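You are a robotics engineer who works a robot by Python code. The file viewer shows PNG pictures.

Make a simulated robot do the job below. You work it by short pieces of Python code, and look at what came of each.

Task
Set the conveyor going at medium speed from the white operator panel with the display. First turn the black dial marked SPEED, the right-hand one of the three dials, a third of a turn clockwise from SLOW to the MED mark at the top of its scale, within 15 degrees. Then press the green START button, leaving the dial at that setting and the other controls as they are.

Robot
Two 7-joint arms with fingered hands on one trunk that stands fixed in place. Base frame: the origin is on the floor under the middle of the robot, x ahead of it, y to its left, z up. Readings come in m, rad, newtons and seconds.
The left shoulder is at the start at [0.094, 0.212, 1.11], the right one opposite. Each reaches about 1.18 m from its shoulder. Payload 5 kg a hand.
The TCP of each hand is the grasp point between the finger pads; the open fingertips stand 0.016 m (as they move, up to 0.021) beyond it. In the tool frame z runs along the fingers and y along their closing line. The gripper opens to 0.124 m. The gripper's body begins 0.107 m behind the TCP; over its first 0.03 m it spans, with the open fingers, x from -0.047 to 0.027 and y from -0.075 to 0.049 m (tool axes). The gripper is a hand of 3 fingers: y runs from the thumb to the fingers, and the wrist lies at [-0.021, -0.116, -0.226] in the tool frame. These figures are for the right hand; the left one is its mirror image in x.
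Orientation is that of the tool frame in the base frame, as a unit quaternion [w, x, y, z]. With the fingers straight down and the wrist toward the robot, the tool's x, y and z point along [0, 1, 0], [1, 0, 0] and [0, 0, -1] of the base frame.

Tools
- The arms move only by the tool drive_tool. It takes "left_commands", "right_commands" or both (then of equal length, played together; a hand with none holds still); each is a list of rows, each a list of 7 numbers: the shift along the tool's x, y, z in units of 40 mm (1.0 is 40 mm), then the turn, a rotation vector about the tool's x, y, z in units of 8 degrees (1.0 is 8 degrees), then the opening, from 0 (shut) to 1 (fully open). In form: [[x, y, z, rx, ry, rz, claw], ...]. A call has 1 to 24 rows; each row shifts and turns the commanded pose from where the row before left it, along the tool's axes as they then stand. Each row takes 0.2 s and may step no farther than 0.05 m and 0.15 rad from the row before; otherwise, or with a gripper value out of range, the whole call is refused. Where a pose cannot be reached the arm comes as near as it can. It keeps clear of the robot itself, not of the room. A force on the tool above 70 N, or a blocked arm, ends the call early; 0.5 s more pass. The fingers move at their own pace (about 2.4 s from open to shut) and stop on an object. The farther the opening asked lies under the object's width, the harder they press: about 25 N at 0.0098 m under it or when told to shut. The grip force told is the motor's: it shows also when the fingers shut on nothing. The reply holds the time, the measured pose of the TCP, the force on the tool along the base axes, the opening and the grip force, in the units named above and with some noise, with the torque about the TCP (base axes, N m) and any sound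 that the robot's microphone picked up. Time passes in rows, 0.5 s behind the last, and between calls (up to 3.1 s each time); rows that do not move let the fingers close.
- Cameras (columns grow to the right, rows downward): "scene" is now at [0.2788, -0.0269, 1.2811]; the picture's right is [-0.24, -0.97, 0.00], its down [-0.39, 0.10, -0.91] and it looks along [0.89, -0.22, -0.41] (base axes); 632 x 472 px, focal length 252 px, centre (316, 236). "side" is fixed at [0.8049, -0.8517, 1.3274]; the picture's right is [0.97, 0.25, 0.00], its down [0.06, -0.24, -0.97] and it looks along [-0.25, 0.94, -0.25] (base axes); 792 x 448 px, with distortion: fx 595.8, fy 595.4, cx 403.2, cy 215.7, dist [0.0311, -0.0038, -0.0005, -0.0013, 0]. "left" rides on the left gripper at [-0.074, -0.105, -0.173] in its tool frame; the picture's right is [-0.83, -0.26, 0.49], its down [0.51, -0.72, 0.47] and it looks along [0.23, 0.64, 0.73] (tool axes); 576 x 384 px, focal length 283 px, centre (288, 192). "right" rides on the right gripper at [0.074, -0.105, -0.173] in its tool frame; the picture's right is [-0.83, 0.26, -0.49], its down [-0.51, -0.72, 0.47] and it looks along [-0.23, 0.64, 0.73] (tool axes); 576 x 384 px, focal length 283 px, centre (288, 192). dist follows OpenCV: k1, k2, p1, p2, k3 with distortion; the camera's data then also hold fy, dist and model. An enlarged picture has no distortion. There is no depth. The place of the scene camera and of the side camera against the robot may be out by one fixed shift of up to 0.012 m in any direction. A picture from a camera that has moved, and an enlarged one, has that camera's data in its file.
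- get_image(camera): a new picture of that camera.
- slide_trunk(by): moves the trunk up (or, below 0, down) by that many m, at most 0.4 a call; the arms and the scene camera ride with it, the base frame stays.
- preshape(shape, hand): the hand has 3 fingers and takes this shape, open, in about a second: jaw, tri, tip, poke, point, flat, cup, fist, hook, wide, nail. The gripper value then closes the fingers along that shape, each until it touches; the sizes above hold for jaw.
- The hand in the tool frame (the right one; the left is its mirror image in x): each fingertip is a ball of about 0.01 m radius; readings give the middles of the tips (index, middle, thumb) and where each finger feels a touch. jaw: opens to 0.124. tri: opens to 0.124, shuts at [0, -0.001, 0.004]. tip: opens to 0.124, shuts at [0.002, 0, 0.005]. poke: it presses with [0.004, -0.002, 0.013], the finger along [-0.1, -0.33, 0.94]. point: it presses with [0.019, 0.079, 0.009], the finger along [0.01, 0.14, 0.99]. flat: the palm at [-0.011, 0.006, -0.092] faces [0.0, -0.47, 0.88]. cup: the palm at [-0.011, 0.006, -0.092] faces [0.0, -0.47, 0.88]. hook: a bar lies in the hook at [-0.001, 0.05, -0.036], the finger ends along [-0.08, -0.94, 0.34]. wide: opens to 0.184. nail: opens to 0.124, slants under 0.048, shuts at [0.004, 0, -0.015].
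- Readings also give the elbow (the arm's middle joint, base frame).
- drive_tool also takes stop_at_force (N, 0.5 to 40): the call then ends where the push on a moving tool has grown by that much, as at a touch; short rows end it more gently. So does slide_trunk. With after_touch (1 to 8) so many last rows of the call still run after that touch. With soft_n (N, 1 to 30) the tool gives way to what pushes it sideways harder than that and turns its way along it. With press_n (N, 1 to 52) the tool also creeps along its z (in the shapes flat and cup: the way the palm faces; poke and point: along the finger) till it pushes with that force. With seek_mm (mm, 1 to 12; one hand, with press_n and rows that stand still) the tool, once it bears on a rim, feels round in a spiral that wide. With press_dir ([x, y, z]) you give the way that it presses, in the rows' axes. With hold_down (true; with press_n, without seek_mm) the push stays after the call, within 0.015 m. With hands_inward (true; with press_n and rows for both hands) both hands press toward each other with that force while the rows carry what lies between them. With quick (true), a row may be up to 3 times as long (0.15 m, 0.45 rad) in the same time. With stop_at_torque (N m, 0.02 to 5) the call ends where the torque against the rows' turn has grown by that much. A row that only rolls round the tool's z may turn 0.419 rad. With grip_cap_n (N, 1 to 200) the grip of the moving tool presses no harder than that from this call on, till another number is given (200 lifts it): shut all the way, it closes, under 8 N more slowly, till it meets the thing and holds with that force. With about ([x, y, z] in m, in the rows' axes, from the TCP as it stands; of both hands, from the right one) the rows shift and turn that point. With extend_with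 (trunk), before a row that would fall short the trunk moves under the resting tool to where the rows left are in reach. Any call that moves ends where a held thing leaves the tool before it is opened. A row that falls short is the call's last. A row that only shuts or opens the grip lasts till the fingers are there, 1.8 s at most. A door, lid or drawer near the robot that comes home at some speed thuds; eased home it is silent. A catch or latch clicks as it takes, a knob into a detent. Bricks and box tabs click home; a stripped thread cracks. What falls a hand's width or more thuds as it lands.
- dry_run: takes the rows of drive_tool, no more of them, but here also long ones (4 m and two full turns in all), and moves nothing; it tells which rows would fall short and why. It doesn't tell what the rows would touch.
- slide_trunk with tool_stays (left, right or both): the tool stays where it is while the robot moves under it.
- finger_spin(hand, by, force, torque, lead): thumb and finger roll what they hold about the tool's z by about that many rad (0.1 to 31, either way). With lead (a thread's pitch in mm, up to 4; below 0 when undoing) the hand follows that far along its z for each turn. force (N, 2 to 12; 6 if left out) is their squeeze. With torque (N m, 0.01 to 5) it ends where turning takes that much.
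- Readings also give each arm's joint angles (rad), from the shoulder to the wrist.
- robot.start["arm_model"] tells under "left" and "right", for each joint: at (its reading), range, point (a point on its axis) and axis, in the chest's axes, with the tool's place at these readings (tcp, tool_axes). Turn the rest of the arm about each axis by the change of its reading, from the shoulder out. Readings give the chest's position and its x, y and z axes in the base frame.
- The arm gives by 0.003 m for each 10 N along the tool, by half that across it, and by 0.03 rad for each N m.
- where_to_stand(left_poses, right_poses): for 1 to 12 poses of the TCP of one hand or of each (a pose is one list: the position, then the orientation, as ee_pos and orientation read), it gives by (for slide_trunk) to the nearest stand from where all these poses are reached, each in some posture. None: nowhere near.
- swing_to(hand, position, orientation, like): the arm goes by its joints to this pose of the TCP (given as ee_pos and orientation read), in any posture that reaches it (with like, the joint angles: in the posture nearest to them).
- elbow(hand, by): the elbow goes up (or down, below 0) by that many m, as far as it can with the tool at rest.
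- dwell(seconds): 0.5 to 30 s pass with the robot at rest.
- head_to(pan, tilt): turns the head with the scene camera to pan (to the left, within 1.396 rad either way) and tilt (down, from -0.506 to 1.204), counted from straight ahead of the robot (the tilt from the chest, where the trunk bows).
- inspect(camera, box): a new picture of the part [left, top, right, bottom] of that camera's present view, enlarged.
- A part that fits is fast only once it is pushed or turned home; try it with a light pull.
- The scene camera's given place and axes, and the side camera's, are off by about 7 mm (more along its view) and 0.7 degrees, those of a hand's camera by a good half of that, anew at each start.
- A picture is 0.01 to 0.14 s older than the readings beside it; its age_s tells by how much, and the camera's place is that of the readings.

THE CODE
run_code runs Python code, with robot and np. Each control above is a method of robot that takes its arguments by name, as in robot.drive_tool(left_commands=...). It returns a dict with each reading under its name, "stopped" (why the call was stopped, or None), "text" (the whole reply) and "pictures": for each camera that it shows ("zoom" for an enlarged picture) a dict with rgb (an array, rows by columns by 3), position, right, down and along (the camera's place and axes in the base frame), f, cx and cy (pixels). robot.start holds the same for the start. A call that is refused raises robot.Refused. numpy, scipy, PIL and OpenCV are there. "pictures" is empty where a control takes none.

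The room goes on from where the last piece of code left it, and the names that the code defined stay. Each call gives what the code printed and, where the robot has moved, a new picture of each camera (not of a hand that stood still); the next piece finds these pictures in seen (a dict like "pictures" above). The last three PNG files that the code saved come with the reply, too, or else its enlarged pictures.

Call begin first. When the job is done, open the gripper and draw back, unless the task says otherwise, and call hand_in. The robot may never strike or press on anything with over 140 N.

Request:
begin()

```text
The code runs in /workdir/runs/start0.
clock: 0.0
left_ee_pos: [0.8013, 0.1382, 1.2755]
left_orientation: [0.001, 0.707, 0.707, 0.0]
left_contact_force: [-0.7, 0.1, 0.5]
left_moment: [0.02, 0.01, 0.0]
left_gripper_width: 0.124
left_gripper_force: 0.1
left_shape: jaw
left_fingertips: [[-0.0092, 0.0716, 0.0036], [0.0162, 0.0715, 0.005], [-0.0008, -0.0716, 0.0015]]
left_joint angles: [2.26, 0.475, -0.764, 1.543, 0.998, -2.011, 0.728]
left_elbow: [0.5279, 0.4082, 1.1708]
right_ee_pos: [0.5355, -0.3734, 1.2809]
right_orientation: [0.0, 0.708, 0.707, 0.001]
right_contact_force: [-0.3, 0.9, 1.0]
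right_moment: [0.01, -0.04, -0.01]
right_gripper_width: 0.1235
right_gripper_force: 0.0
right_shape: jaw
right_fingertips: [[0.0087, 0.0706, 0.0047], [-0.0164, 0.0724, 0.0052], [0.0006, -0.0726, 0.0022]]
right_joint angles: [0.812, 2.049, 0.471, 2.037, 1.951, -1.365, 0.642]
right_elbow: [0.0777, -0.6272, 1.3454]
trunk travel left (down, up): [-0.3, 0.263]
chest position: [0.0772, -0.0002, 1.1222]
chest axes: [[0.8194, -0.0002, -0.5732], [0.0002, 1.0, 0.0], [0.5732, -0.0001, 0.8194]]
head pan, tilt: [-0.244, 0.417]
at 0 s; pictures: scene, right, left, side
```

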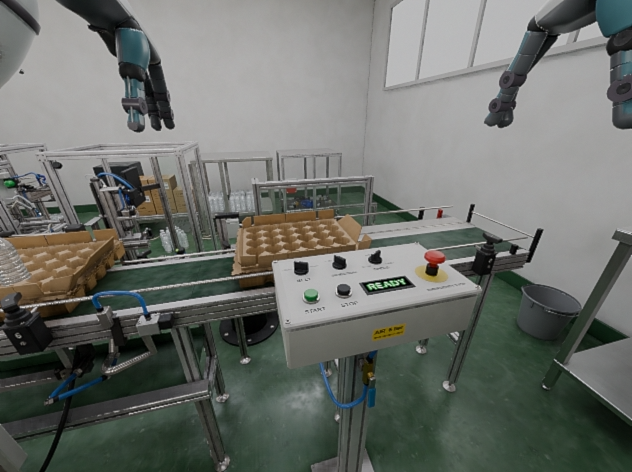

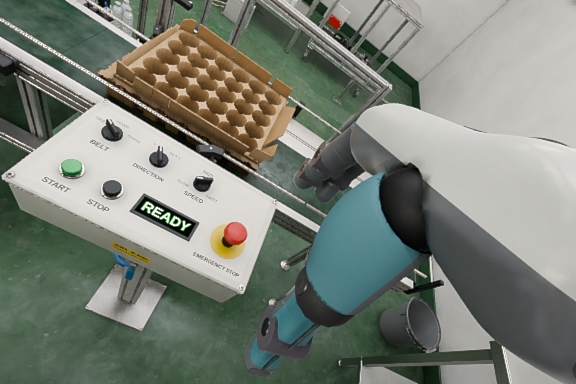

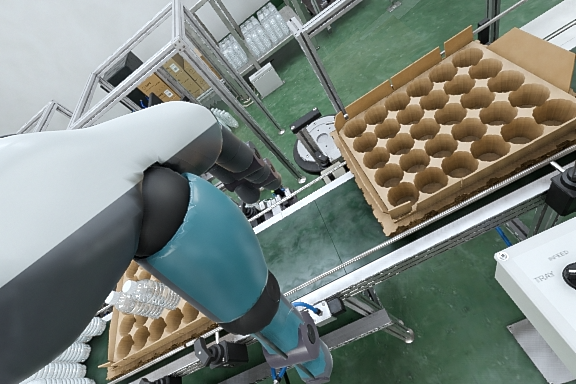

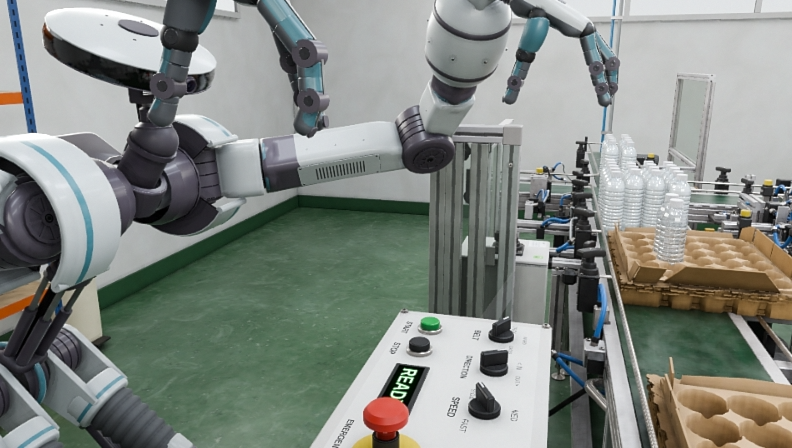

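```python
print(robot.start.keys())
from PIL import Image
def save(p,name):
    Image.fromarray(np.asarray(p['rgb']).astype(np.uint8)).save(name)
for k,p in robot.start['pictures'].items():
    print(k,{kk:vv for kk,vv in p.items() if kk!='rgb'})
r=robot.inspect(camera='right',box=[150,130,250,230]); zr=r['pictures']['zoom']; save(zr,'zr.png'); print({kk:vv for kk,vv in zr.items() if kk!='rgb'})
r=robot.inspect(camera='side',box=[400,300,560,440]); zs=r['pictures']['zoom']; save(zs,'zs.png'); print({kk:vv for kk,vv in zs.items() if kk!='rgb'})
r=robot.inspect(camera='scene',box=[270,230,480,340]); zc=r['pictures']['zoom']; save(zc,'zc.png'); print({kk:vv for kk,vv in zc.items() if kk!='rgb'})
print(robot.start['arm_model'])
```

```text
dict_keys(['stopped', 'text', 'clock', 'left_ee_pos', 'left_orientation', 'left_contact_force', 'left_moment', 'left_gripper_width', 'left_gripper_force', 'left_shape', 'left_fingertips', 'left_joint angles', 'left_elbow', 'right_ee_pos', 'right_orientation', 'right_contact_force', 'right_moment', 'right_gripper_width', 'right_gripper_force', 'right_shape', 'right_fingertips', 'right_joint angles', 'right_elbow', 'trunk travel left (down, up)', 'chest position', 'chest axes', 'head pan, tilt', 'pictures', 'arm_model'])
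scene {'position': array([ 0.2788, -0.0269,  1.2811]), 'right': array([-0.2423, -0.9702,  0.    ]), 'down': array([-0.3934,  0.0983, -0.9141]), 'along': array([ 0.8868, -0.2215, -0.4055]), 'f': 251.5, 'cx': 316.0, 'cy': 236.0, 'age_s': 0.043}
right {'position': array([ 0.4287, -0.3012,  1.454 ]), 'right': array([ 0.2617, -0.8308,  0.4913]), 'down': array([-0.7218, -0.5064, -0.4717]), 'along': array([ 0.6407, -0.2311, -0.7322]), 'f': 282.9, 'cx': 288.0, 'cy': 192.0, 'age_s': 0.015}
left {'position': array([0.6953, 0.0641, 1.4502]), 'right': array([-0.2621, -0.8296, -0.493 ]), 'down': array([-0.7215,  0.5076, -0.4707]), 'along': array([ 0.6409,  0.2323, -0.7317]), 'f': 282.9, 'cx': 288.0, 'cy': 192.0, 'age_s': 0.046}
side {'position': array([ 0.8049, -0.8517,  1.3274]), 'right': array([0.9672, 0.254 , 0.    ]), 'down': array([ 0.0626, -0.2382, -0.9692]), 'along': array([-0.2461,  0.9374, -0.2463]), 'f': 595.8, 'cx': 403.2, 'cy': 215.7, 'fy': 595.4, 'dist': array([ 0.0311, -0.0038, -0.0005, -0.0013,  0.    ]), 'model': 'radial', 'age_s': 0.058}
{'position': array([ 0.4287, -0.3012,  1.454 ]), 'right': array([ 0.2617, -0.8308,  0.4913]), 'down': array([-0.7218, -0.5064, -0.4717]), 'along': array([ 0.6407, -0.2311, -0.7322]), 'f': 1086.2, 'cx': 625.9, 'cy': 238.1, 'age_s': 0.015}
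{'position': array([ 0.8049, -0.8517,  1.3274]), 'right': array([0.9672, 0.254 , 0.    ]), 'down': array([ 0.0626, -0.2382, -0.9692]), 'along': array([-0.2461,  0.9374, -0.2463]), 'f': 1911.3, 'cx': 149.8, 'cy': -270.2, 'age_s': 0.058}
{'position': array([ 0.2788, -0.0269,  1.2811]), 'right': array([-0.2423, -0.9702,  0.    ]), 'down': array([-0.3934,  0.0983, -0.9141]), 'along': array([ 0.8868, -0.2215, -0.4055]), 'f': 757.0, 'cx': 138.4, 'cy': 88.5, 'age_s': 0.043}
{'left': {'at': [2.25985, 0.4749, -0.76411, 1.54235, 0.99885, -2.0101, 0.7278], 'range': [[-1.15192, 2.96706], [-0.40143, 2.56563], [-2.56563, 2.56563], [0.03491, 2.51327], [-2.86234, 2.86234], [-2.00713, 2.00713], [-3.00197, 3.00197]], 'point': [[0.02, 0.1279, 0.0], [0.02, 0.2117, 0.0], [0.1185, 0.2773, 0.0811], [0.3407, 0.4084, 0.2977], [0.3379, 0.3403, 0.4267], [0.2793, 0.1595, 0.6592], [0.3316, 0.1595, 0.6421]], 'axis': [[0.0, -1.0, 0.0], [-0.6358, 0.0, 0.7718], [-0.6864, -0.4572, -0.5655], [0.6947, -0.6421, -0.3241], [0.1953, 0.6021, -0.7742], [-0.206, -0.7466, -0.6326], [-0.9509, 0.0001, 0.3095]], 'slides': [False, False, False, False, False, False, False], 'tcp': [0.5034, 0.1382, 0.5407], 'tool_axes': [[0.0001, 1.0, 0.0001], [0.8195, -0.0002, 0.5731], [0.5731, 0.0, -0.8195]]}, 'right': {'at': [0.81158, 2.04989, 0.47106, 2.0368, 1.95041, -1.36467, 0.64141], 'range': [[-1.15192, 2.96706], [-0.40143, 2.56563], [-2.56563, 2.56563], [0.03491, 2.51327], [-2.86234, 2.86234], [-2.00713, 2.00713], [-3.00197, 3.00197]], 'point': [[0.02, -0.128, 0.0], [0.02, -0.2117, 0.0], [-0.028, -0.3391, 0.0455], [-0.1284, -0.6288, 0.1849], [-0.0722, -0.5711, 0.3065], [0.0591, -0.3952, 0.5114], [0.1114, -0.3952, 0.4944]], 'axis': [[0.0, -1.0, 0.0], [-0.6883, 0.0, -0.7254], [-0.3344, -0.8874, 0.3173], [-0.886, 0.4107, 0.2151],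 [0.4372, 0.5857, 0.6825], [0.1849, -0.8012, 0.5691], [0.951, -0.0001, -0.3091]], 'slides': [False, False, False, False, False, False, False], 'tcp': [0.2832, -0.3739, 0.3931], 'tool_axes': [[0.0001, 1.0, 0.0], [0.8192, 0.0, 0.5735], [0.5735, 0.0, -0.8192]]}}
at 0 s; pictures: zr.png, zs.png, zc.png
```

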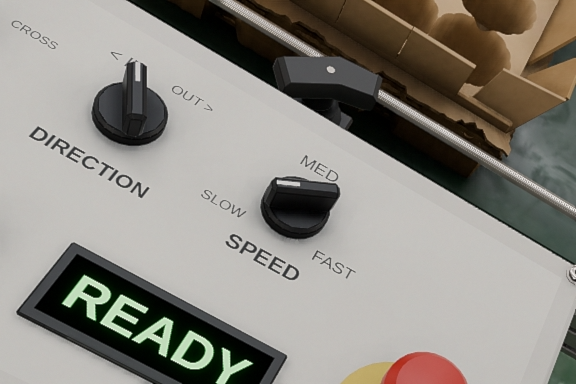

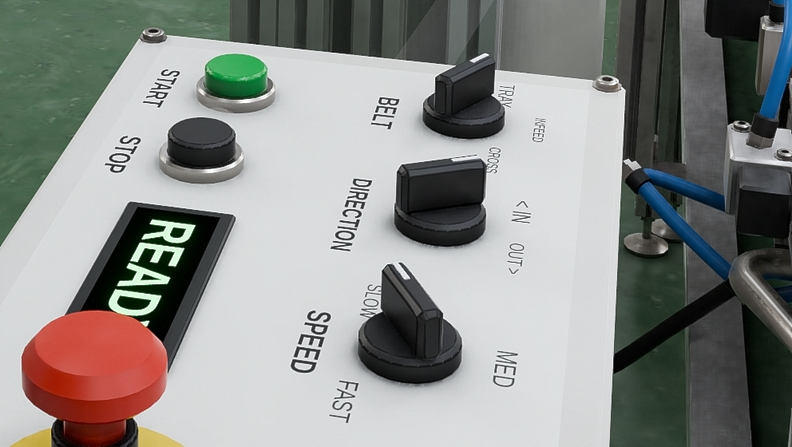

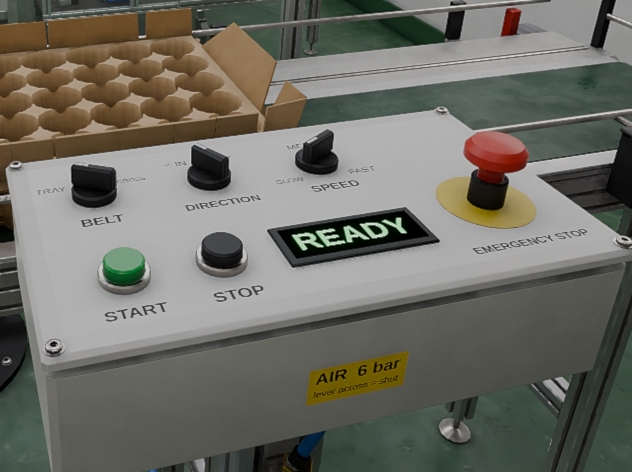

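```python
def ray(p,u,v):
    d=p['right']*(u-p['cx'])/p['f']+p['down']*(v-p['cy'])/p['f']+p['along']
    return np.array(p['position'],float), d/np.linalg.norm(d)
def tri(obs):
    A=np.zeros((3,3));b=np.zeros(3)
    for p,u,v in obs:
        o,d=ray(p,u,v); M=np.eye(3)-np.outer(d,d); A+=M;b+=M@o
    x=np.linalg.solve(A,b)
    res=[]
    for p,u,v in obs:
        o,d=ray(p,u,v); res.append(np.linalg.norm(np.cross(x-o,d)))
    return x,np.round(res,4)
def proj(p,x):
    d=np.array(x)-p['position']; z=d@p['along']
    return np.array([p['cx']+p['f']*(d@p['right'])/z,p['cy']+p['f']*(d@p['down'])/z])
r=robot.inspect(camera='right',box=[0,90,150,210]); zr2=r['pictures']['zoom']; save(zr2,'zr2.png')
r=robot.inspect(camera='right',box=[150,180,300,300]); zr3=r['pictures']['zoom']; save(zr3,'zr3.png')
r=robot.inspect(camera='left',box=[476,230,576,310]); zl=r['pictures']['zoom']; save(zl,'zl.png')
```

```text
at 0 s; pictures: zr2.png, zr3.png, zl.png
```

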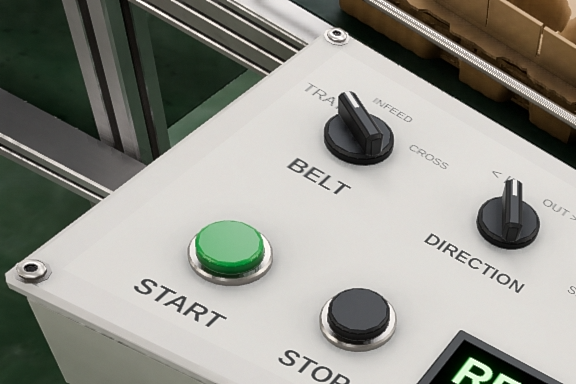

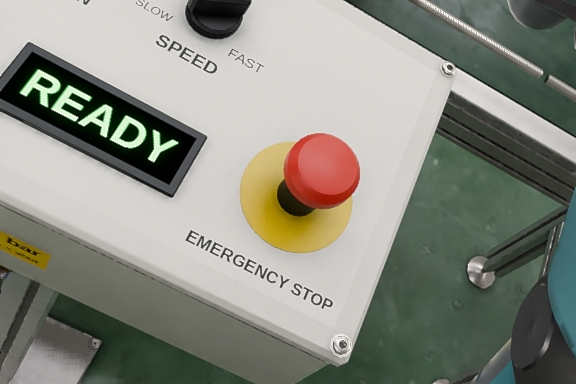

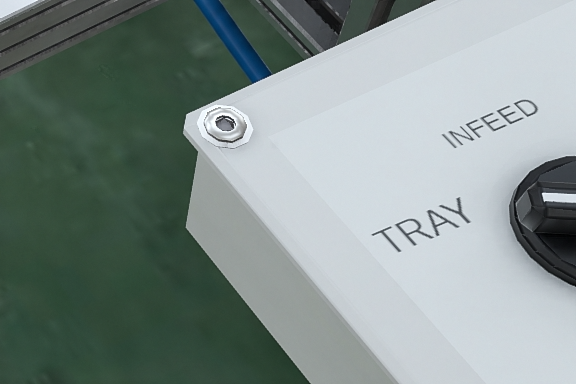

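```python
P={}
P['FL']=tri([(zr2,31,268),(zs,153,34),(zc,54,346)])
P['BL']=tri([(zr2,337,35),(zs,606,81),(zc,15,165),(zl,226,123)])
P['BR']=tri([(zr3,449,68),(zc,442,110)])
P['FR']=tri([(zr3,342,344),(zc,625,240)])
P['start']=tri([(zr2,229,245),(zs,236,66),(zc,124,260)])
P['stop']=tri([(zr2,359,310),(zs,201,131),(zc,222,245)])
P['estop']=tri([(zr3,324,165),(zs,95,340),(zc,497,143)])
P['speedtop']=tri([(zr,306,186),(zs,412,288),(zc,318,137)])
P['speedmark']=tri([(zr,288,183.5),(zs,402,272)])
P['MED']=tri([(zr,320,168),(zs,506,369)])
P['FAST']=tri([(zr,333,265),(zs,345,402),(zc,362,170)])
P['SLOW']=tri([(zr,223,203),(zc,290,180)])
P['SPEED']=tri([(zr,263,257),(zs,311,342),(zc,335,185)])
P['DIRECTION']=tri([(zr,89,162),(zs,351,214),(zc,223,203)])
for k,v in P.items(): print(k,np.round(v[0],4),v[1])
```

```text
FL [ 0.6006 -0.0587  0.9803] [0.0044 0.0056 0.0041]
BL [ 0.8041 -0.0534  0.9778] [0.0018 0.0054 0.009  0.0065]
BR [ 0.7879 -0.4254  0.9983] [0.0008 0.0008]
FR [ 0.5955 -0.4271  0.9957] [0.0004 0.0004]
start [ 0.6495 -0.1098  0.992 ] [0.004  0.0051 0.005 ]
stop [ 0.6498 -0.1733  0.9921] [0.0043 0.0055 0.0048]
estop [ 0.6669 -0.379   1.0272] [0.0058 0.0063 0.0071]
speedtop [ 0.7468 -0.2861  1.0031] [0.0052 0.0065 0.0071]
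speedmark [ 0.7425 -0.2742  0.9961] [0.0025 0.0025]
MED [ 0.7787 -0.2819  0.9705] [0.0028 0.0028]
FAST [ 0.7306 -0.3175  0.9784] [0.006  0.0065 0.0072]
SLOW [ 0.7201 -0.2529  0.9926] [0.0006 0.0006]
SPEED [ 0.7147 -0.2868  0.9788] [0.0056 0.0068 0.0071]
DIRECTION [ 0.7137 -0.1975  0.9785] [0.0051 0.0064 0.0061]
at 0 s; pictures: none, as the robot has not moved
```

```python
from scipy.spatial.transform import Rotation as Rot
def q2R(q): return Rot.from_quat([q[1],q[2],q[3],q[0]]).as_matrix()
def R2q(R):
    q=Rot.from_matrix(R).as_quat(); return [q[3],q[0],q[1],q[2]]
def Rdown(az):
    a=np.radians(az); y=np.array([np.cos(a),np.sin(a),0]); z=np.array([0,0,-1.]); return np.column_stack([np.cross(y,z),y,z])
S=dict(robot.start)
def upd(r):
    for k,v in r.items():
        if k!='pictures': S[k]=v
    return r
def pose(h): return np.array(S[h+'_ee_pos'],float), q2R(S[h+'_orientation'])
def mkrows(p0,R0,p1,R1,claw,step=0.03,ang=0.1,nmin=1):
    rv=Rot.from_matrix(R0.T@R1).as_rotvec()
    n=int(max(nmin,np.ceil(np.linalg.norm(p1-p0)/step),np.ceil(np.linalg.norm(rv)/ang)))
    rows=[];R=R0.copy()
    for i in range(n):
        d=R.T@((p1-p0)/n)
        rows.append([*(d/0.04),*(rv/n/np.radians(8)),claw])
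        R=R@Rot.from_rotvec(rv/n).as_matrix()
    return [[float(x) for x in r] for r in rows]
def show(h):
    p,R=pose(h)
    print(h,'pos',np.round(p,4),'azY %.1f'%np.degrees(np.arctan2(R[1,1],R[0,1])),'z',np.round(R[:,2],3),'F',S[h+'_contact_force'],'M',S[h+'_moment'],'w',S[h+'_gripper_width'],'gf',S[h+'_gripper_force'],'stopped',S['stopped'])
def goto(h,p1,R1=None,claw=1.0,step=0.03,ang=0.1,**kw):
    p0,R0=pose(h)
    if R1 is None: R1=R0
    rows=mkrows(p0,R0,np.array(p1,float),R1,claw,step,ang)
    r=None
    for i in range(0,len(rows),24):
        r=upd(robot.drive_tool(**{h+'_commands':rows[i:i+24]},**kw))
        if r['stopped']: break
    show(h); return r
def pic(cam): return robot.get_image(camera=cam)['pictures'][cam]
def zoom(cam,box,name=None):
    z=robot.inspect(camera=cam,box=[int(b) for b in box])['pictures']['zoom']
    if name: save(z,name)
    return z
for h in ['right','left']:
    ps=[[0.745,-0.285,1.0,*R2q(Rdown(a))] for a in [30,0,-30,-60,-90]]
    print(h,robot.where_to_stand(**{h+'_poses':ps})['text'])
r=goto('right',[0.66,-0.36,1.17],Rdown(0))
print(r['text'])
```

```text
right by: 0.0
left by: 0.0
right pos [ 0.6592 -0.3615  1.169 ] azY -0.1 z [-0.001 -0.001 -1.   ] F [-0.4, 0.9, -0.8] M [-0.05, -0.01, 0.01] w 0.1236 gf 0.1 stopped None
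clock: 1.8
left_ee_pos: [0.8017, 0.1384, 1.2752]
left_orientation: [0.001, 0.707, 0.707, 0.0]
left_contact_force: [-0.4, -0.5, 0.0]
left_moment: [-0.03, -0.03, 0.0]
left_gripper_width: 0.124
left_gripper_force: 0.0
left_shape: jaw
left_fingertips: [[-0.0092, 0.0716, 0.0036], [0.0162, 0.0715, 0.005], [-0.0008, -0.0716, 0.0015]]
left_joint angles: [2.26, 0.475, -0.764, 1.543, 0.998, -2.011, 0.728]
left_elbow: [0.5279, 0.4082, 1.1708]
right_ee_pos: [0.6592, -0.3615, 1.169]
right_orientation: [0.0, 0.708, 0.707, -0.001]
right_contact_force: [-0.4, 0.9, -0.8]
right_moment: [-0.05, -0.01, 0.01]
right_gripper_width: 0.1236
right_gripper_force: 0.1
right_shape: jaw
right_fingertips: [[0.0087, 0.0706, 0.0047], [-0.0164, 0.0724, 0.0052], [0.0006, -0.0726, 0.0022]]
right_joint angles: [0.475, 2.138, 0.452, 1.998, 1.796, -1.052, 0.705]
right_elbow: [0.1655, -0.6077, 1.3743]
right joints allow a turn about the tool's z of: [2.269, -2.967]
trunk travel left (down, up): [-0.3, 0.263]
chest position: [0.0774, -0.0001, 1.1222]
chest axes: [[0.8193, 0.0, -0.5733], [-0.0001, 1.0, -0.0001], [0.5733, 0.0001, 0.8193]]
head pan, tilt: [-0.244, 0.417]
at 2 s; pictures: scene, right, side
```

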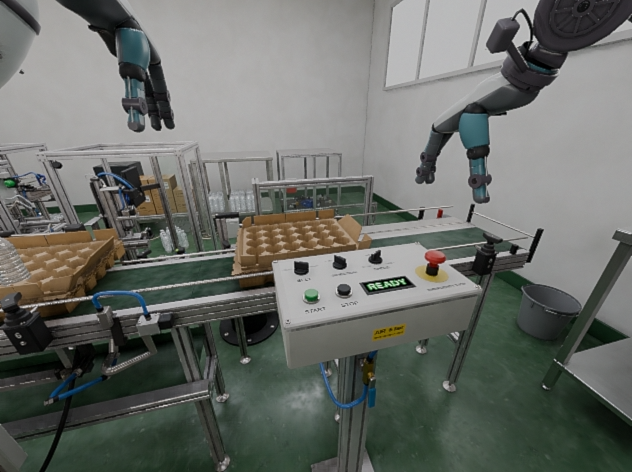

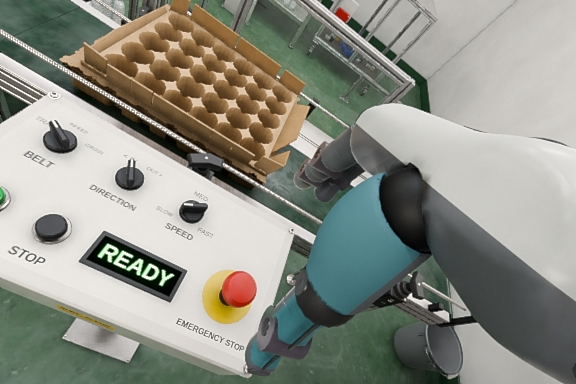

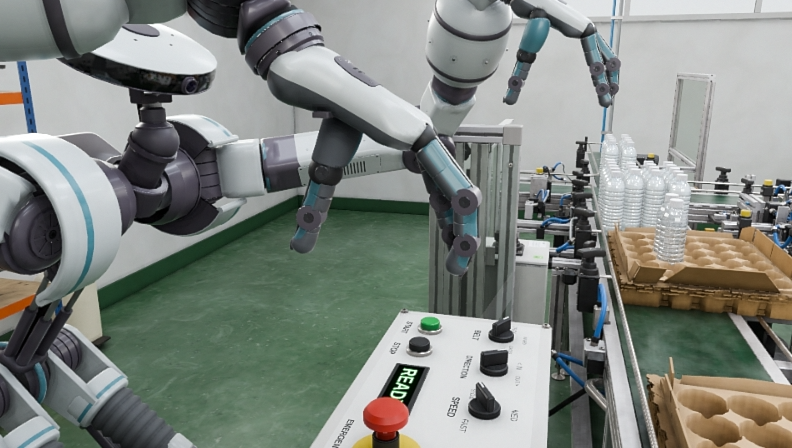

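```python
A0=seen['right']
A1=zoom('right',[140,165,260,245],'A1.png')
A2=zoom('right',[0,80,180,260],'A2.png')
r=goto('right',[0.745,-0.285,1.11],Rdown(30))
print(S['right_joint angles'],S['right_elbow'])
B0=pic('right')
c=proj(B0,[0.745,-0.285,0.99]);print(c)
B1=zoom('right',[c[0]-75,c[1]-50,c[0]+75,c[1]+50],'B1.png')
p,R=pose('right')
print(robot.dry_run(right_commands=mkrows(p,R,p+[0,0,-0.11],R,1)+[[0,0,0,0,0,1.0,1]]*15)['text'])
```

```text
right pos [ 0.745  -0.2832  1.1133] azY 30.0 z [ 0.001 -0.003 -1.   ] F [0.0, 0.3, 0.3] M [0.03, -0.05, -0.01] w 0.1237 gf 0.0 stopped None
[0.066, 2.208, 0.695, 1.813, 2.039, -0.848, 0.103] [0.2738, -0.5836, 1.3555]
[237.09243127 288.13921418]
every row is in reach
right fingertips at the last pose, as now bent (base frame): [[0.754, -0.355, 0.998], [0.729, -0.356, 0.997], [0.745, -0.212, 1.0]]
at 4 s; pictures: scene, right, side, A1.png, A2.png, B1.png
```

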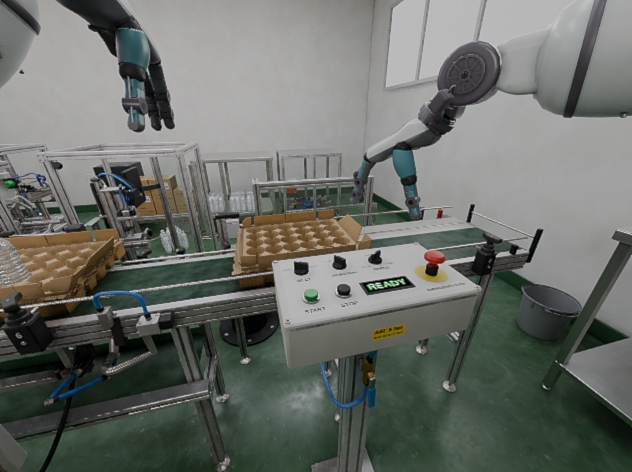

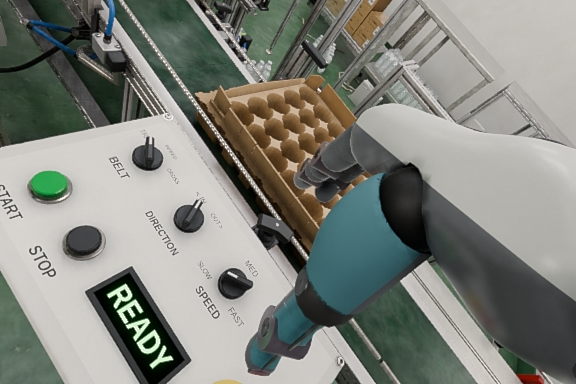

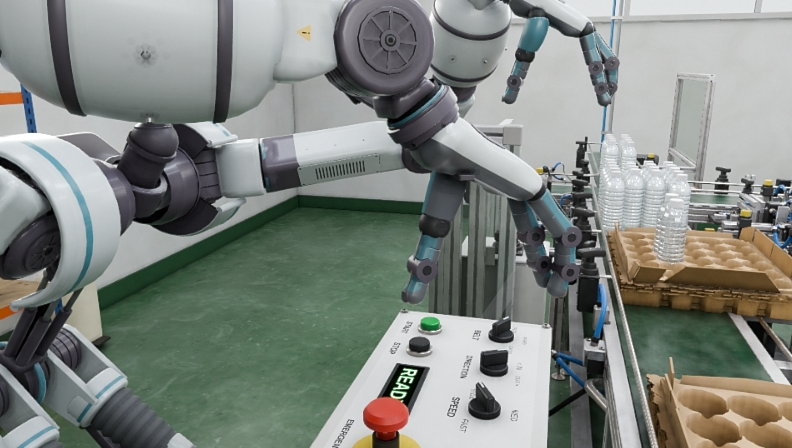

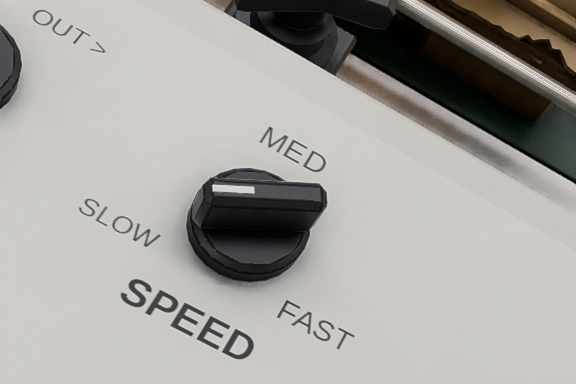

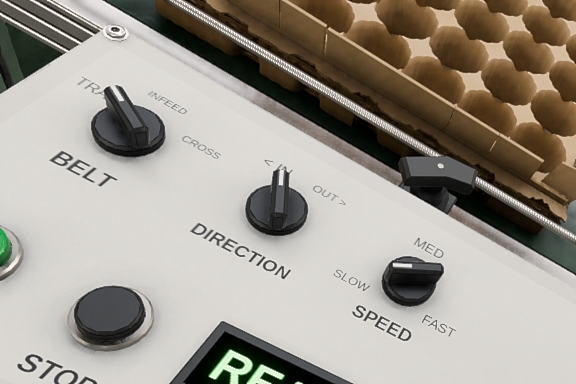

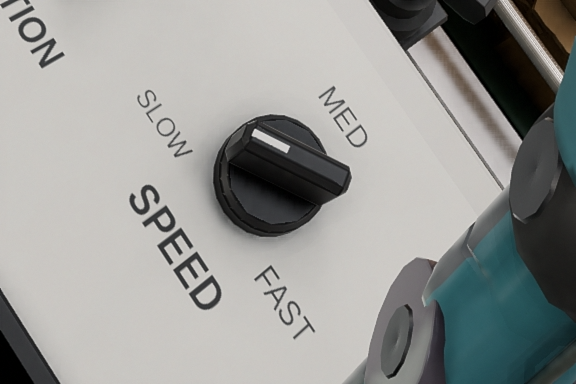

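```python
views=[]
def rec(tag,extra=None):
    p,R=pose('right'); f=pic('right')
    c=proj(f,[0.745,-0.285,0.985])
    z=zoom('right',[c[0]-75,c[1]-50,c[0]+75,c[1]+50],tag+'.png')
    views.append(dict(tag=tag,p=p,R=R,f=f,z=z))
B2=zoom('right',[0,100,270,280],'B2.png')
pB,RB=pose('right')
r=goto('right',[0.745,-0.285,1.11],Rdown(-30)); rec('C1')
r=goto('right',[0.745,-0.285,1.11],Rdown(-90)); rec('D1')
print(S['right_joint angles'],S['right_elbow'])
```

```text
right pos [ 0.7456 -0.2865  1.1087] azY -30.0 z [ 0.004  0.005 -1.   ] F [-0.1, 0.2, 0.2] M [-0.02, 0.02, 0.04] w 0.1237 gf 0.0 stopped None
right pos [ 0.7444 -0.2847  1.1103] azY -90.1 z [ 0. -0. -1.] F [0.0, -0.6, -0.6] M [0.02, 0.04, 0.03] w 0.1237 gf 0.0 stopped None
[-0.119, 2.564, 0.843, 1.676, 1.775, -1.822, 2.327] [0.3906, -0.4524, 1.4023]
at 9 s; pictures: scene, right, side, B2.png, C1.png, D1.png
```

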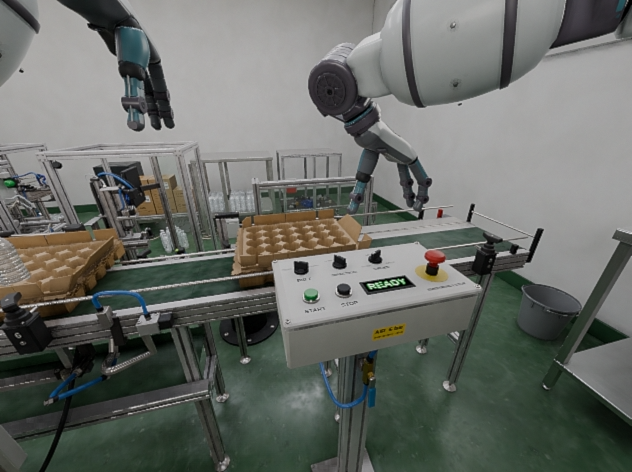

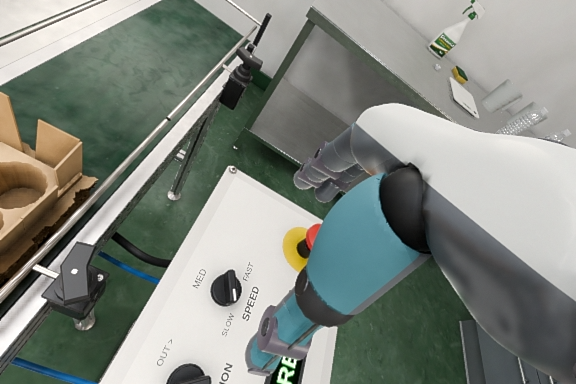

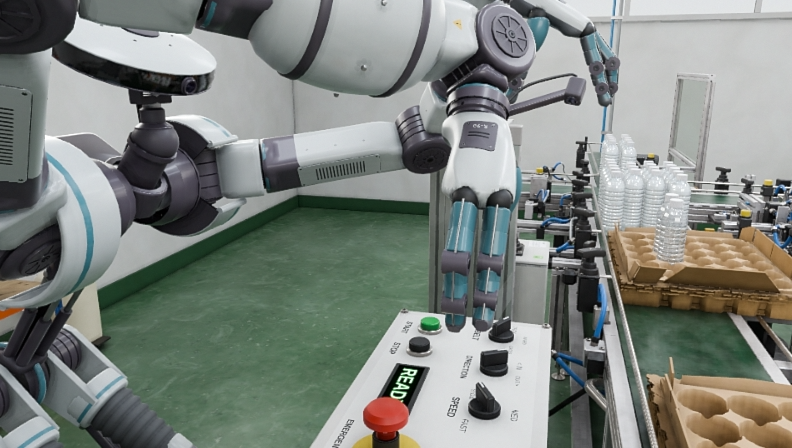

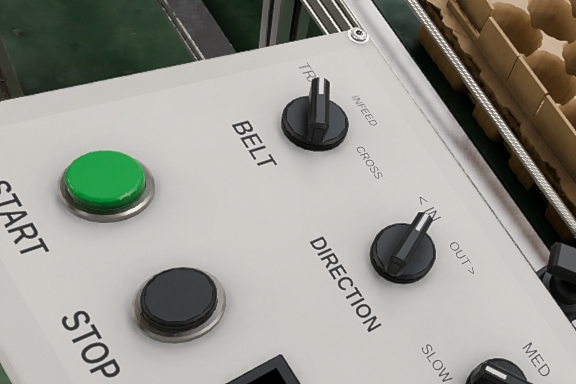

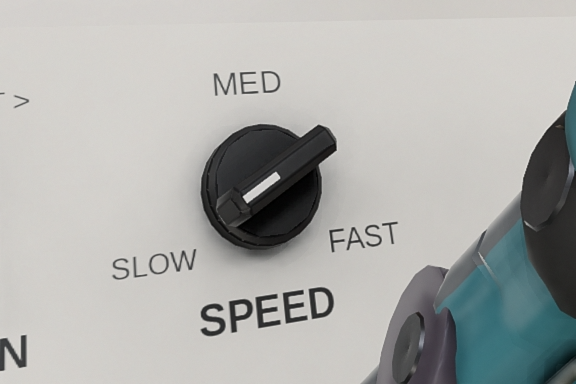

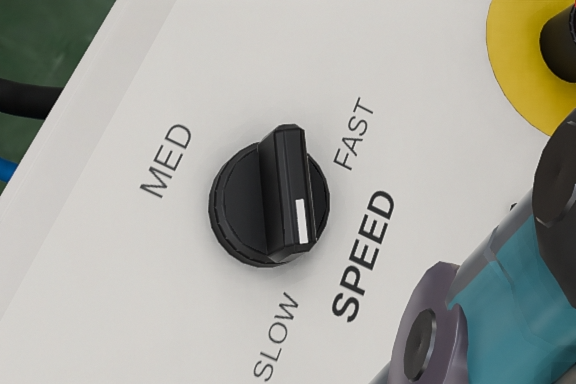

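```python
from scipy.optimize import least_squares
C1=views[0]['z'];D1=views[1]['z']
OBS={
'MED':[(zr,320,168),(A1,293,150),(B1,343,118),(C1,246,83),(D1,166,160)],
'FAST':[(zr,333,265),(A1,315,325),(B1,285,303),(C1,363,237),(D1,355,134)],
'SLOW':[(zr,223,203),(A1,120,222),(B1,165,124),(C1,154,265),(D1,276,337)],
'SPEED':[(zr,263,257),(A1,187,320),(B1,176,248),(C1,267,312),(D1,363,256)],
'mo':[(zr,277,183),(A1,213,188),(B1,253,133),(C1,246,198),(D1,304,243)],
'mi':[(zr,299,184.5),(A1,254,190),(B1,289,149),(C1,278,175),(D1,299,199)],
'far':[(A1,321,191),(B1,348,175),(C1,328,134),(D1,289,127)],
'start':[(zr2,229,245),(B2,105,176)],
'stop':[(zr2,359,310),(A2,109,311),(B2,178,296)],
'BL':[(zr2,337,35),(A2,115,31),(B2,358,35)],
'DIRECTION':[(zr,89,162),(A2,241,251),(B2,346,284)],
'BELT':[(zr2,319,176),(A2,84,169),(B2,255,145)],
'BR':[(zr3,449,68),(A0,292,230),(B0,340.5,361.5),(views[1]['f'],232.5,169.5)],
}
def corr(p,c):
    M=np.column_stack([p['right'],p['down'],p['along']])
    M2=M@Rot.from_rotvec(c[3:]).as_matrix()
    q=dict(p); q['position']=p['position']+M@c[:3]; q['right'],q['down'],q['along']=M2.T
    return q
keys=list(OBS)
def fit():
    keys=list(OBS)
    x0=np.concatenate([np.zeros(6)]+[tri(OBS[k])[0] for k in keys])
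    def res(x):
        c=x[:6];out=[c[:3]/0.003,c[3:]/0.006]
        for i,k in enumerate(keys):
            X=x[6+3*i:9+3*i]
            for p,u,v in OBS[k]:
                q=corr(p,c); dist=np.linalg.norm(X-q['position'])
                out.append((proj(q,X)-[u,v])/p['f']*dist/0.0008)
        return np.concatenate(out)
    s=least_squares(res,x0)
    print('cam',np.round(s.x[:6],4),'rms',np.sqrt(np.mean(s.fun**2)))
    cov=np.linalg.inv(s.jac.T@s.jac); sd=np.sqrt(np.diag(cov))
    X={k:s.x[6+3*i:9+3*i] for i,k in enumerate(keys)}
    for i,k in enumerate(keys): print(k,np.round(X[k],4),np.round(x0[6+3*i:9+3*i],4),np.round(sd[6+3*i:9+3*i],4))
    return s.x[:6],X
CC,X=fit()
d=X['mo']-X['far'];print('bar',np.linalg.norm(d),np.degrees(np.arctan2(d[1],d[0])),(X['mo']+X['far'])/2)
```

```text
cam [-0.002   0.0015 -0.0044 -0.0038 -0.0005  0.0012] rms 0.6950725456354674
MED [ 0.7789 -0.2795  0.9662] [ 0.7789 -0.2803  0.9752] [0.0005 0.0004 0.0034]
FAST [ 0.7303 -0.311   0.9669] [ 0.7319 -0.3112  0.975 ] [0.0005 0.0004 0.0034]
SLOW [ 0.7303 -0.2494  0.9669] [ 0.7316 -0.2512  0.9755] [0.0004 0.0004 0.0034]
SPEED [ 0.7141 -0.2795  0.9663] [ 0.7161 -0.2806  0.9745] [0.0004 0.0004 0.0034]
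mo [ 0.7398 -0.2671  0.9925] [ 0.7409 -0.2684  1.0003] [0.0005 0.0004 0.0033]
mi [ 0.7454 -0.2766  0.9927] [ 0.7464 -0.2776  1.0005] [0.0005 0.0004 0.0033]
far [ 0.7556 -0.2928  0.9927] [ 0.7563 -0.2928  1.0015] [0.0005 0.0005 0.0034]
start [ 0.6494 -0.0983  0.9787] [ 0.6539 -0.1     0.9807] [0.0009 0.0011 0.0037]
stop [ 0.6486 -0.1646  0.9816] [ 0.6533 -0.1661  0.9831] [0.0009 0.0009 0.0039]
BL [ 0.8029 -0.0475  0.9708] [ 0.8038 -0.0517  0.9762] [0.0024 0.0022 0.0046]
DIRECTION [ 0.7149 -0.1884  0.9649] [ 0.7191 -0.1897  0.967 ] [0.0018 0.0011 0.0051]
BELT [ 0.7146 -0.0981  0.967 ] [ 0.7179 -0.1009  0.9704] [0.0014 0.0015 0.0043]
BR [ 0.8057 -0.4341  0.9679] [ 0.8053 -0.431   0.9764] [0.0008 0.0008 0.0034]
bar 0.030142384400848182 121.75688535678442 [ 0.74770067 -0.27995856  0.99260149]
at 9 s; pictures: none, as the robot has not moved
```

```python
r=goto('right',[0.745,-0.282,1.09],Rdown(30.5))
for w in [0.35]:
    r=upd(robot.drive_tool(right_commands=[[0,0,0,0,0,0,w]]*2)); print('jaw',w,r['right_gripper_width'],r['right_fingertips'])
r=upd(robot.preshape(shape='tri',hand='right')); print('tri',r['right_gripper_width'],r['right_fingertips'])
for w in [0.35,0.08]:
    r=upd(robot.drive_tool(right_commands=[[0,0,0,0,0,0,w]]*2)); print('tri',w,r['right_gripper_width'],r['right_fingertips'])
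show('right')
```

```text
right pos [ 0.7463 -0.2842  1.0898] azY 30.9 z [-0.003 -0.005 -1.   ] F [0.4, -0.4, 0.4] M [0.0, 0.02, -0.01] w 0.1237 gf 0.2 stopped None
jaw 0.35 0.0441 [[0.0078, 0.0317, 0.0047], [-0.0152, 0.0309, 0.0052], [-0.0006, -0.0317, 0.0025]]
tri 0.1175 [[0.0119, 0.0693, 0.0043], [-0.0118, 0.0709, 0.0045], [-0.0002, -0.0719, 0.0013]]
tri 0.35 0.0451 [[0.0115, 0.031, 0.0049], [-0.0125, 0.0311, 0.0046], [0.0003, -0.0327, 0.003]]
tri 0.08 0.0109 [[0.0115, 0.0129, 0.0057], [-0.0116, 0.0138, 0.0042], [0.0004, -0.0149, 0.0028]]
right pos [ 0.746  -0.2839  1.09  ] azY 30.8 z [-0.006 -0.006 -1.   ] F [-0.2, 0.1, -0.2] M [0.0, -0.01, -0.02] w 0.0109 gf 0.1 stopped None
at 21 s; pictures: scene, right, side
```

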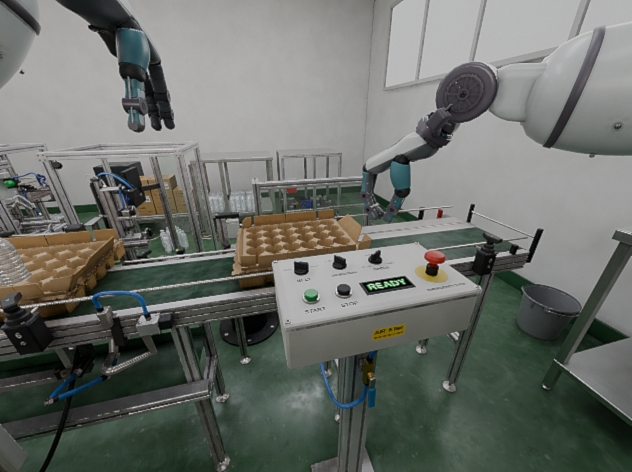

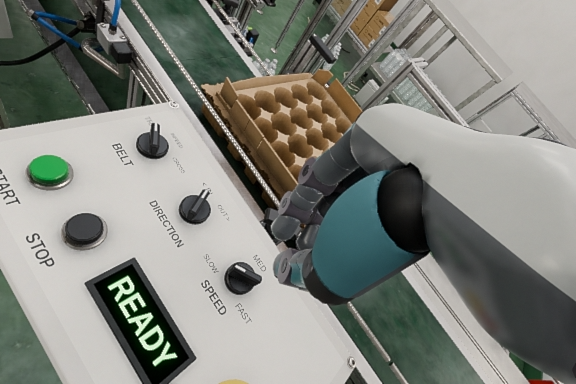

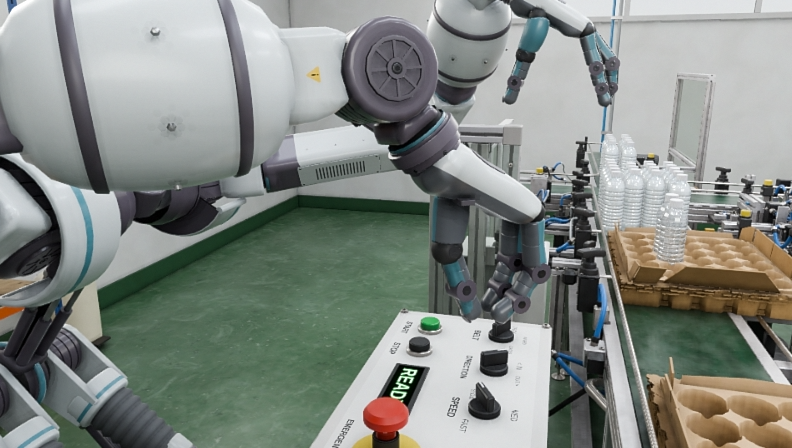

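```python
DX=np.array([0.7472,-0.2799])
upd(robot.drive_tool(right_commands=[[0,0,0,0,0,0,0.4]]*2))
r=goto('right',[*DX,1.025],Rdown(30.5),claw=0.4,step=0.012)
r=goto('right',[*DX,1.02],Rdown(30.5),claw=0.4,step=0.012)
E0=pic('right');c=proj(E0,[*DX,0.99]);print(c)
E1=zoom('right',[c[0]-105,c[1]-70,c[0]+105,c[1]+70],'E1.png')
E2=zoom('side',[410,320,570,440],'E2.png')
E3=zoom('scene',[335,215,425,280],'E3.png')
for k in ['mo','mi','MED','SLOW','SPEED']: print(k,proj(corr(E1,CC),X[k]))
```

```text
right pos [ 0.7466 -0.2782  1.025 ] azY 30.7 z [ 0.004 -0.    -1.   ] F [0.2, 1.2, -0.7] M [0.0, 0.0, 0.01] w 0.048 gf 0.1 stopped None
right pos [ 0.7467 -0.2802  1.0199] azY 30.2 z [-0.005  0.003 -1.   ] F [0.1, 0.2, 0.0] M [-0.01, 0.0, 0.01] w 0.048 gf 0.0 stopped None
[276.84599947 259.56086291]
mo [260.51119194 157.34588335]
mi [291.86223382 173.67445303]
MED [325.79523378 155.07719705]
SLOW [172.65650087 152.8984994 ]
SPEED [187.06168416 263.10589457]
at 25 s; pictures: scene, right, side, E1.png, E2.png, E3.png
```

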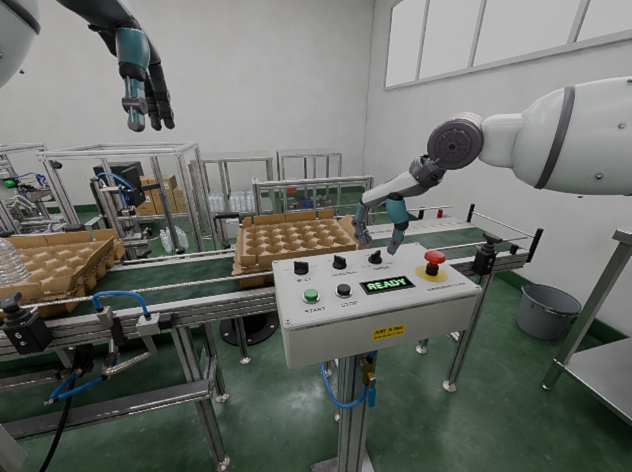

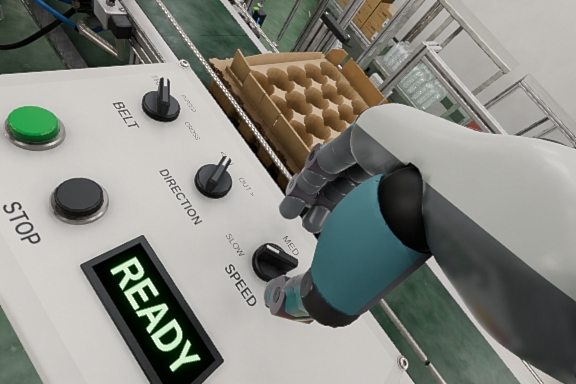

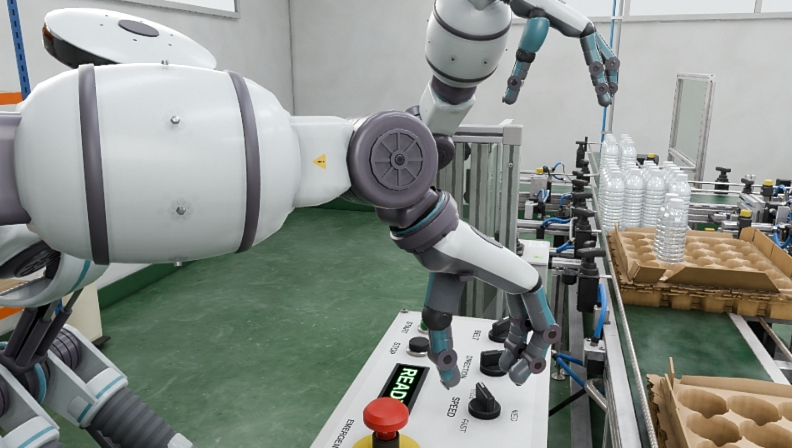

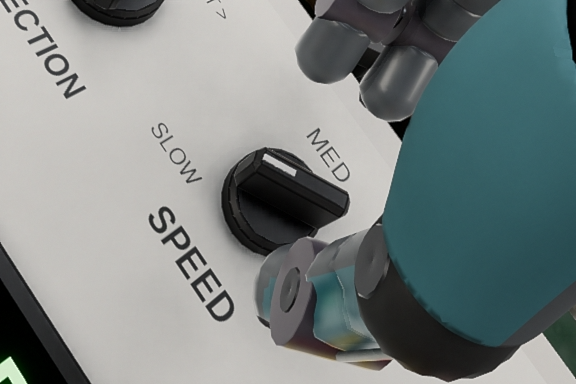

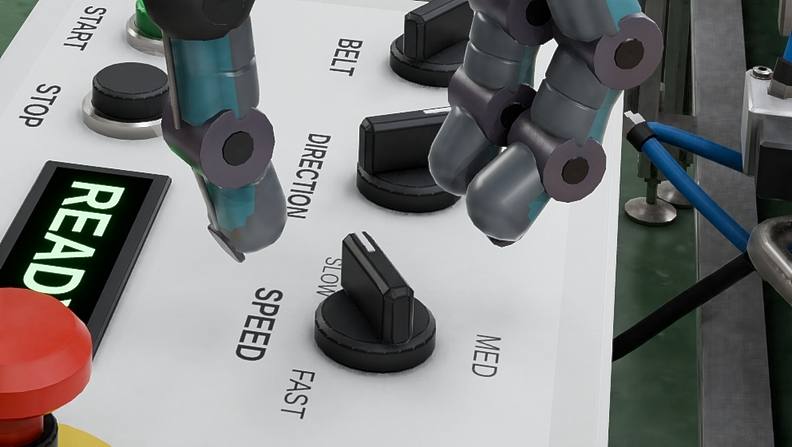

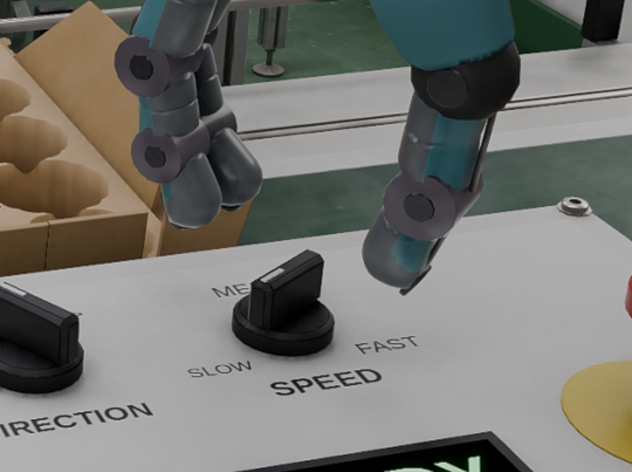

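```python
r=goto('right',[*DX,0.997],Rdown(30.5),claw=0.4,step=0.005,stop_at_force=3)
if not r['stopped']:
    r=upd(robot.drive_tool(right_commands=[[0,0,0.001/0.04,0,0,0,0.4]]*22,stop_at_force=2.5))
print('\n'.join(l for l in r['text'].split('\n') if not l.startswith('left')))
ptouch,Rt=pose('right')
E2=zoom('side',[410,320,570,440],'E2.png')
```

```text
right pos [ 0.7474 -0.28    0.9958] azY 30.7 z [ 0.004 -0.    -1.   ] F [0.3, 0.1, 0.7] M [-0.02, 0.01, 0.0] w 0.048 gf 0.1 stopped None
clock: 29.1
right_ee_pos: [0.7477, -0.2788, 0.9858]
right_orientation: [0.001, 0.495, 0.869, 0.001]
right_contact_force: [0.5, 0.0, -1.4]
right_moment: [0.0, -0.02, -0.01]
right_gripper_width: 0.0484
right_gripper_force: 0.0
right_shape: tri
right_fingertips: [[0.012, 0.0343, 0.0046], [-0.0119, 0.0343, 0.0046], [0.0002, -0.0347, 0.0041]]
right_joint angles: [-0.311, 2.054, 0.976, 1.909, 1.688, -0.84, 0.25]
right_elbow: [0.3044, -0.62, 1.245]
right joints allow a turn about the tool's z of: [2.793, -3.142]
trunk travel left (down, up): [-0.3, 0.264]
chest position: [0.0776, 0.0004, 1.1212]
chest axes: [[0.8194, 0.0, -0.5733], [0.0, 1.0, 0.0], [0.5733, 0.0, 0.8194]]
head pan, tilt: [-0.244, 0.417]
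stopped in row 13 (right hand): the force on the tool changed by as much as was asked; the commanded pose now lies on the row's line, as far along as the tool got
at 29 s; pictures: scene, right, side, E2.png
```

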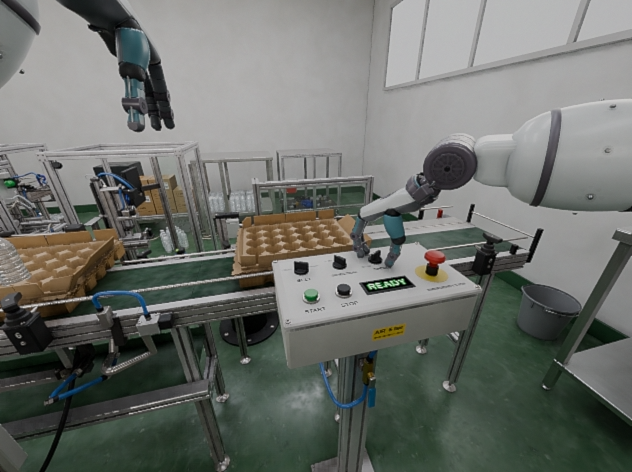

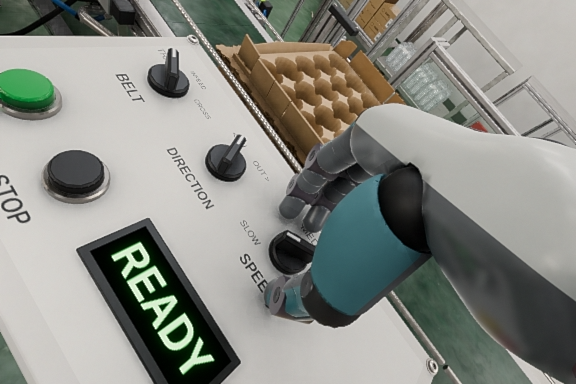

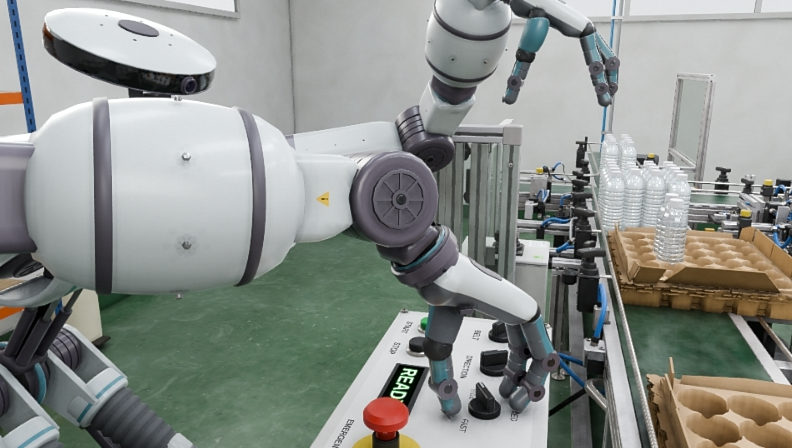

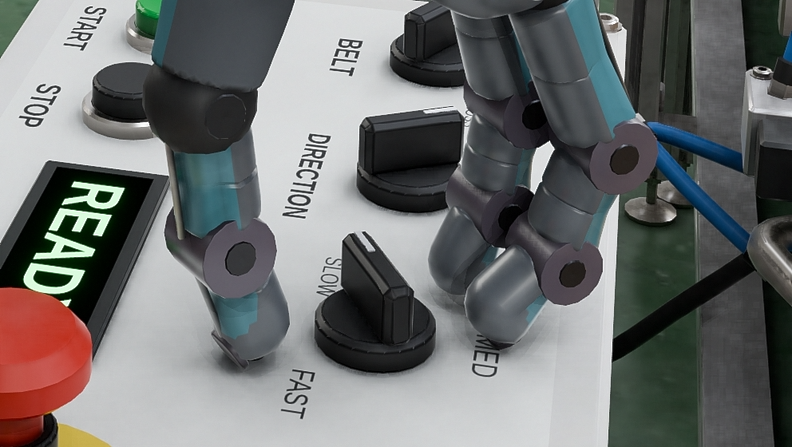

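```python
r=goto('right',[*DX,0.9932],Rdown(30.5),claw=0.4,step=0.004)
r=upd(robot.drive_tool(right_commands=[[0,0,0,0,0,0,0.18]]*2)); show('right')
E1=zoom('side',[440,360,540,435],'E1.png')
r=upd(robot.drive_tool(right_commands=[[0,0,0,0,0,0,0.0]]*4,grip_cap_n=14)); show('right')
print('\n'.join(l for l in r['text'].split('\n') if not l.startswith('left')))
E2=zoom('side',[440,360,540,435],'E2.png')
E3=zoom('scene',[335,215,425,280],'E3.png')
```

```text
right pos [ 0.7449 -0.2792  0.995 ] azY 30.7 z [ 0.004 -0.    -1.   ] F [1.1, 0.6, 0.6] M [-0.04, 0.03, 0.02] w 0.0484 gf 0.0 stopped None
right pos [ 0.745  -0.2791  0.9951] azY 30.7 z [ 0.004 -0.    -1.   ] F [0.8, 0.1, 0.5] M [0.05, -0.02, 0.01] w 0.0224 gf 0.0 stopped None
right pos [ 0.7449 -0.2793  0.9946] azY 30.5 z [ 0.003  0.001 -1.   ] F [-0.5, -0.8, 0.0] M [0.02, 0.01, -0.03] w 0.0082 gf 13.9 stopped None
clock: 33.4
right_ee_pos: [0.7449, -0.2793, 0.9946]
right_orientation: [0.001, 0.496, 0.868, 0.001]
right_contact_force: [-0.5, -0.8, 0.0]
right_mean force: [-0.13, 0.15, 0.19]
right_moment: [0.02, 0.01, -0.03]
right_gripper_width: 0.0082
right_gripper_force: 13.9
right_shape: tri
right_fingertips: [[0.0132, 0.0151, 0.0055], [-0.0125, 0.0139, 0.0027], [0.0003, -0.0095, 0.0028]]
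right_touch: [[0.0134, 0.0082, 0.0048], [-0.0116, 0.0071, 0.0032], [0.0003, -0.0018, 0.0045]]
right_joint angles: [-0.3, 2.053, 0.979, 1.909, 1.696, -0.85, 0.246]
right_elbow: [0.3021, -0.6234, 1.2436]
right joints allow a turn about the tool's z of: [2.793, -3.142]
trunk travel left (down, up): [-0.3, 0.264]
chest position: [0.0777, 0.0003, 1.1212]
chest axes: [[0.8193, 0.0, -0.5733], [0.0, 1.0, 0.0001], [0.5733, 0.0, 0.8193]]
head pan, tilt: [-0.244, 0.417]
at 33 s; pictures: scene, right, side, E1.png, E2.png, E3.png
```

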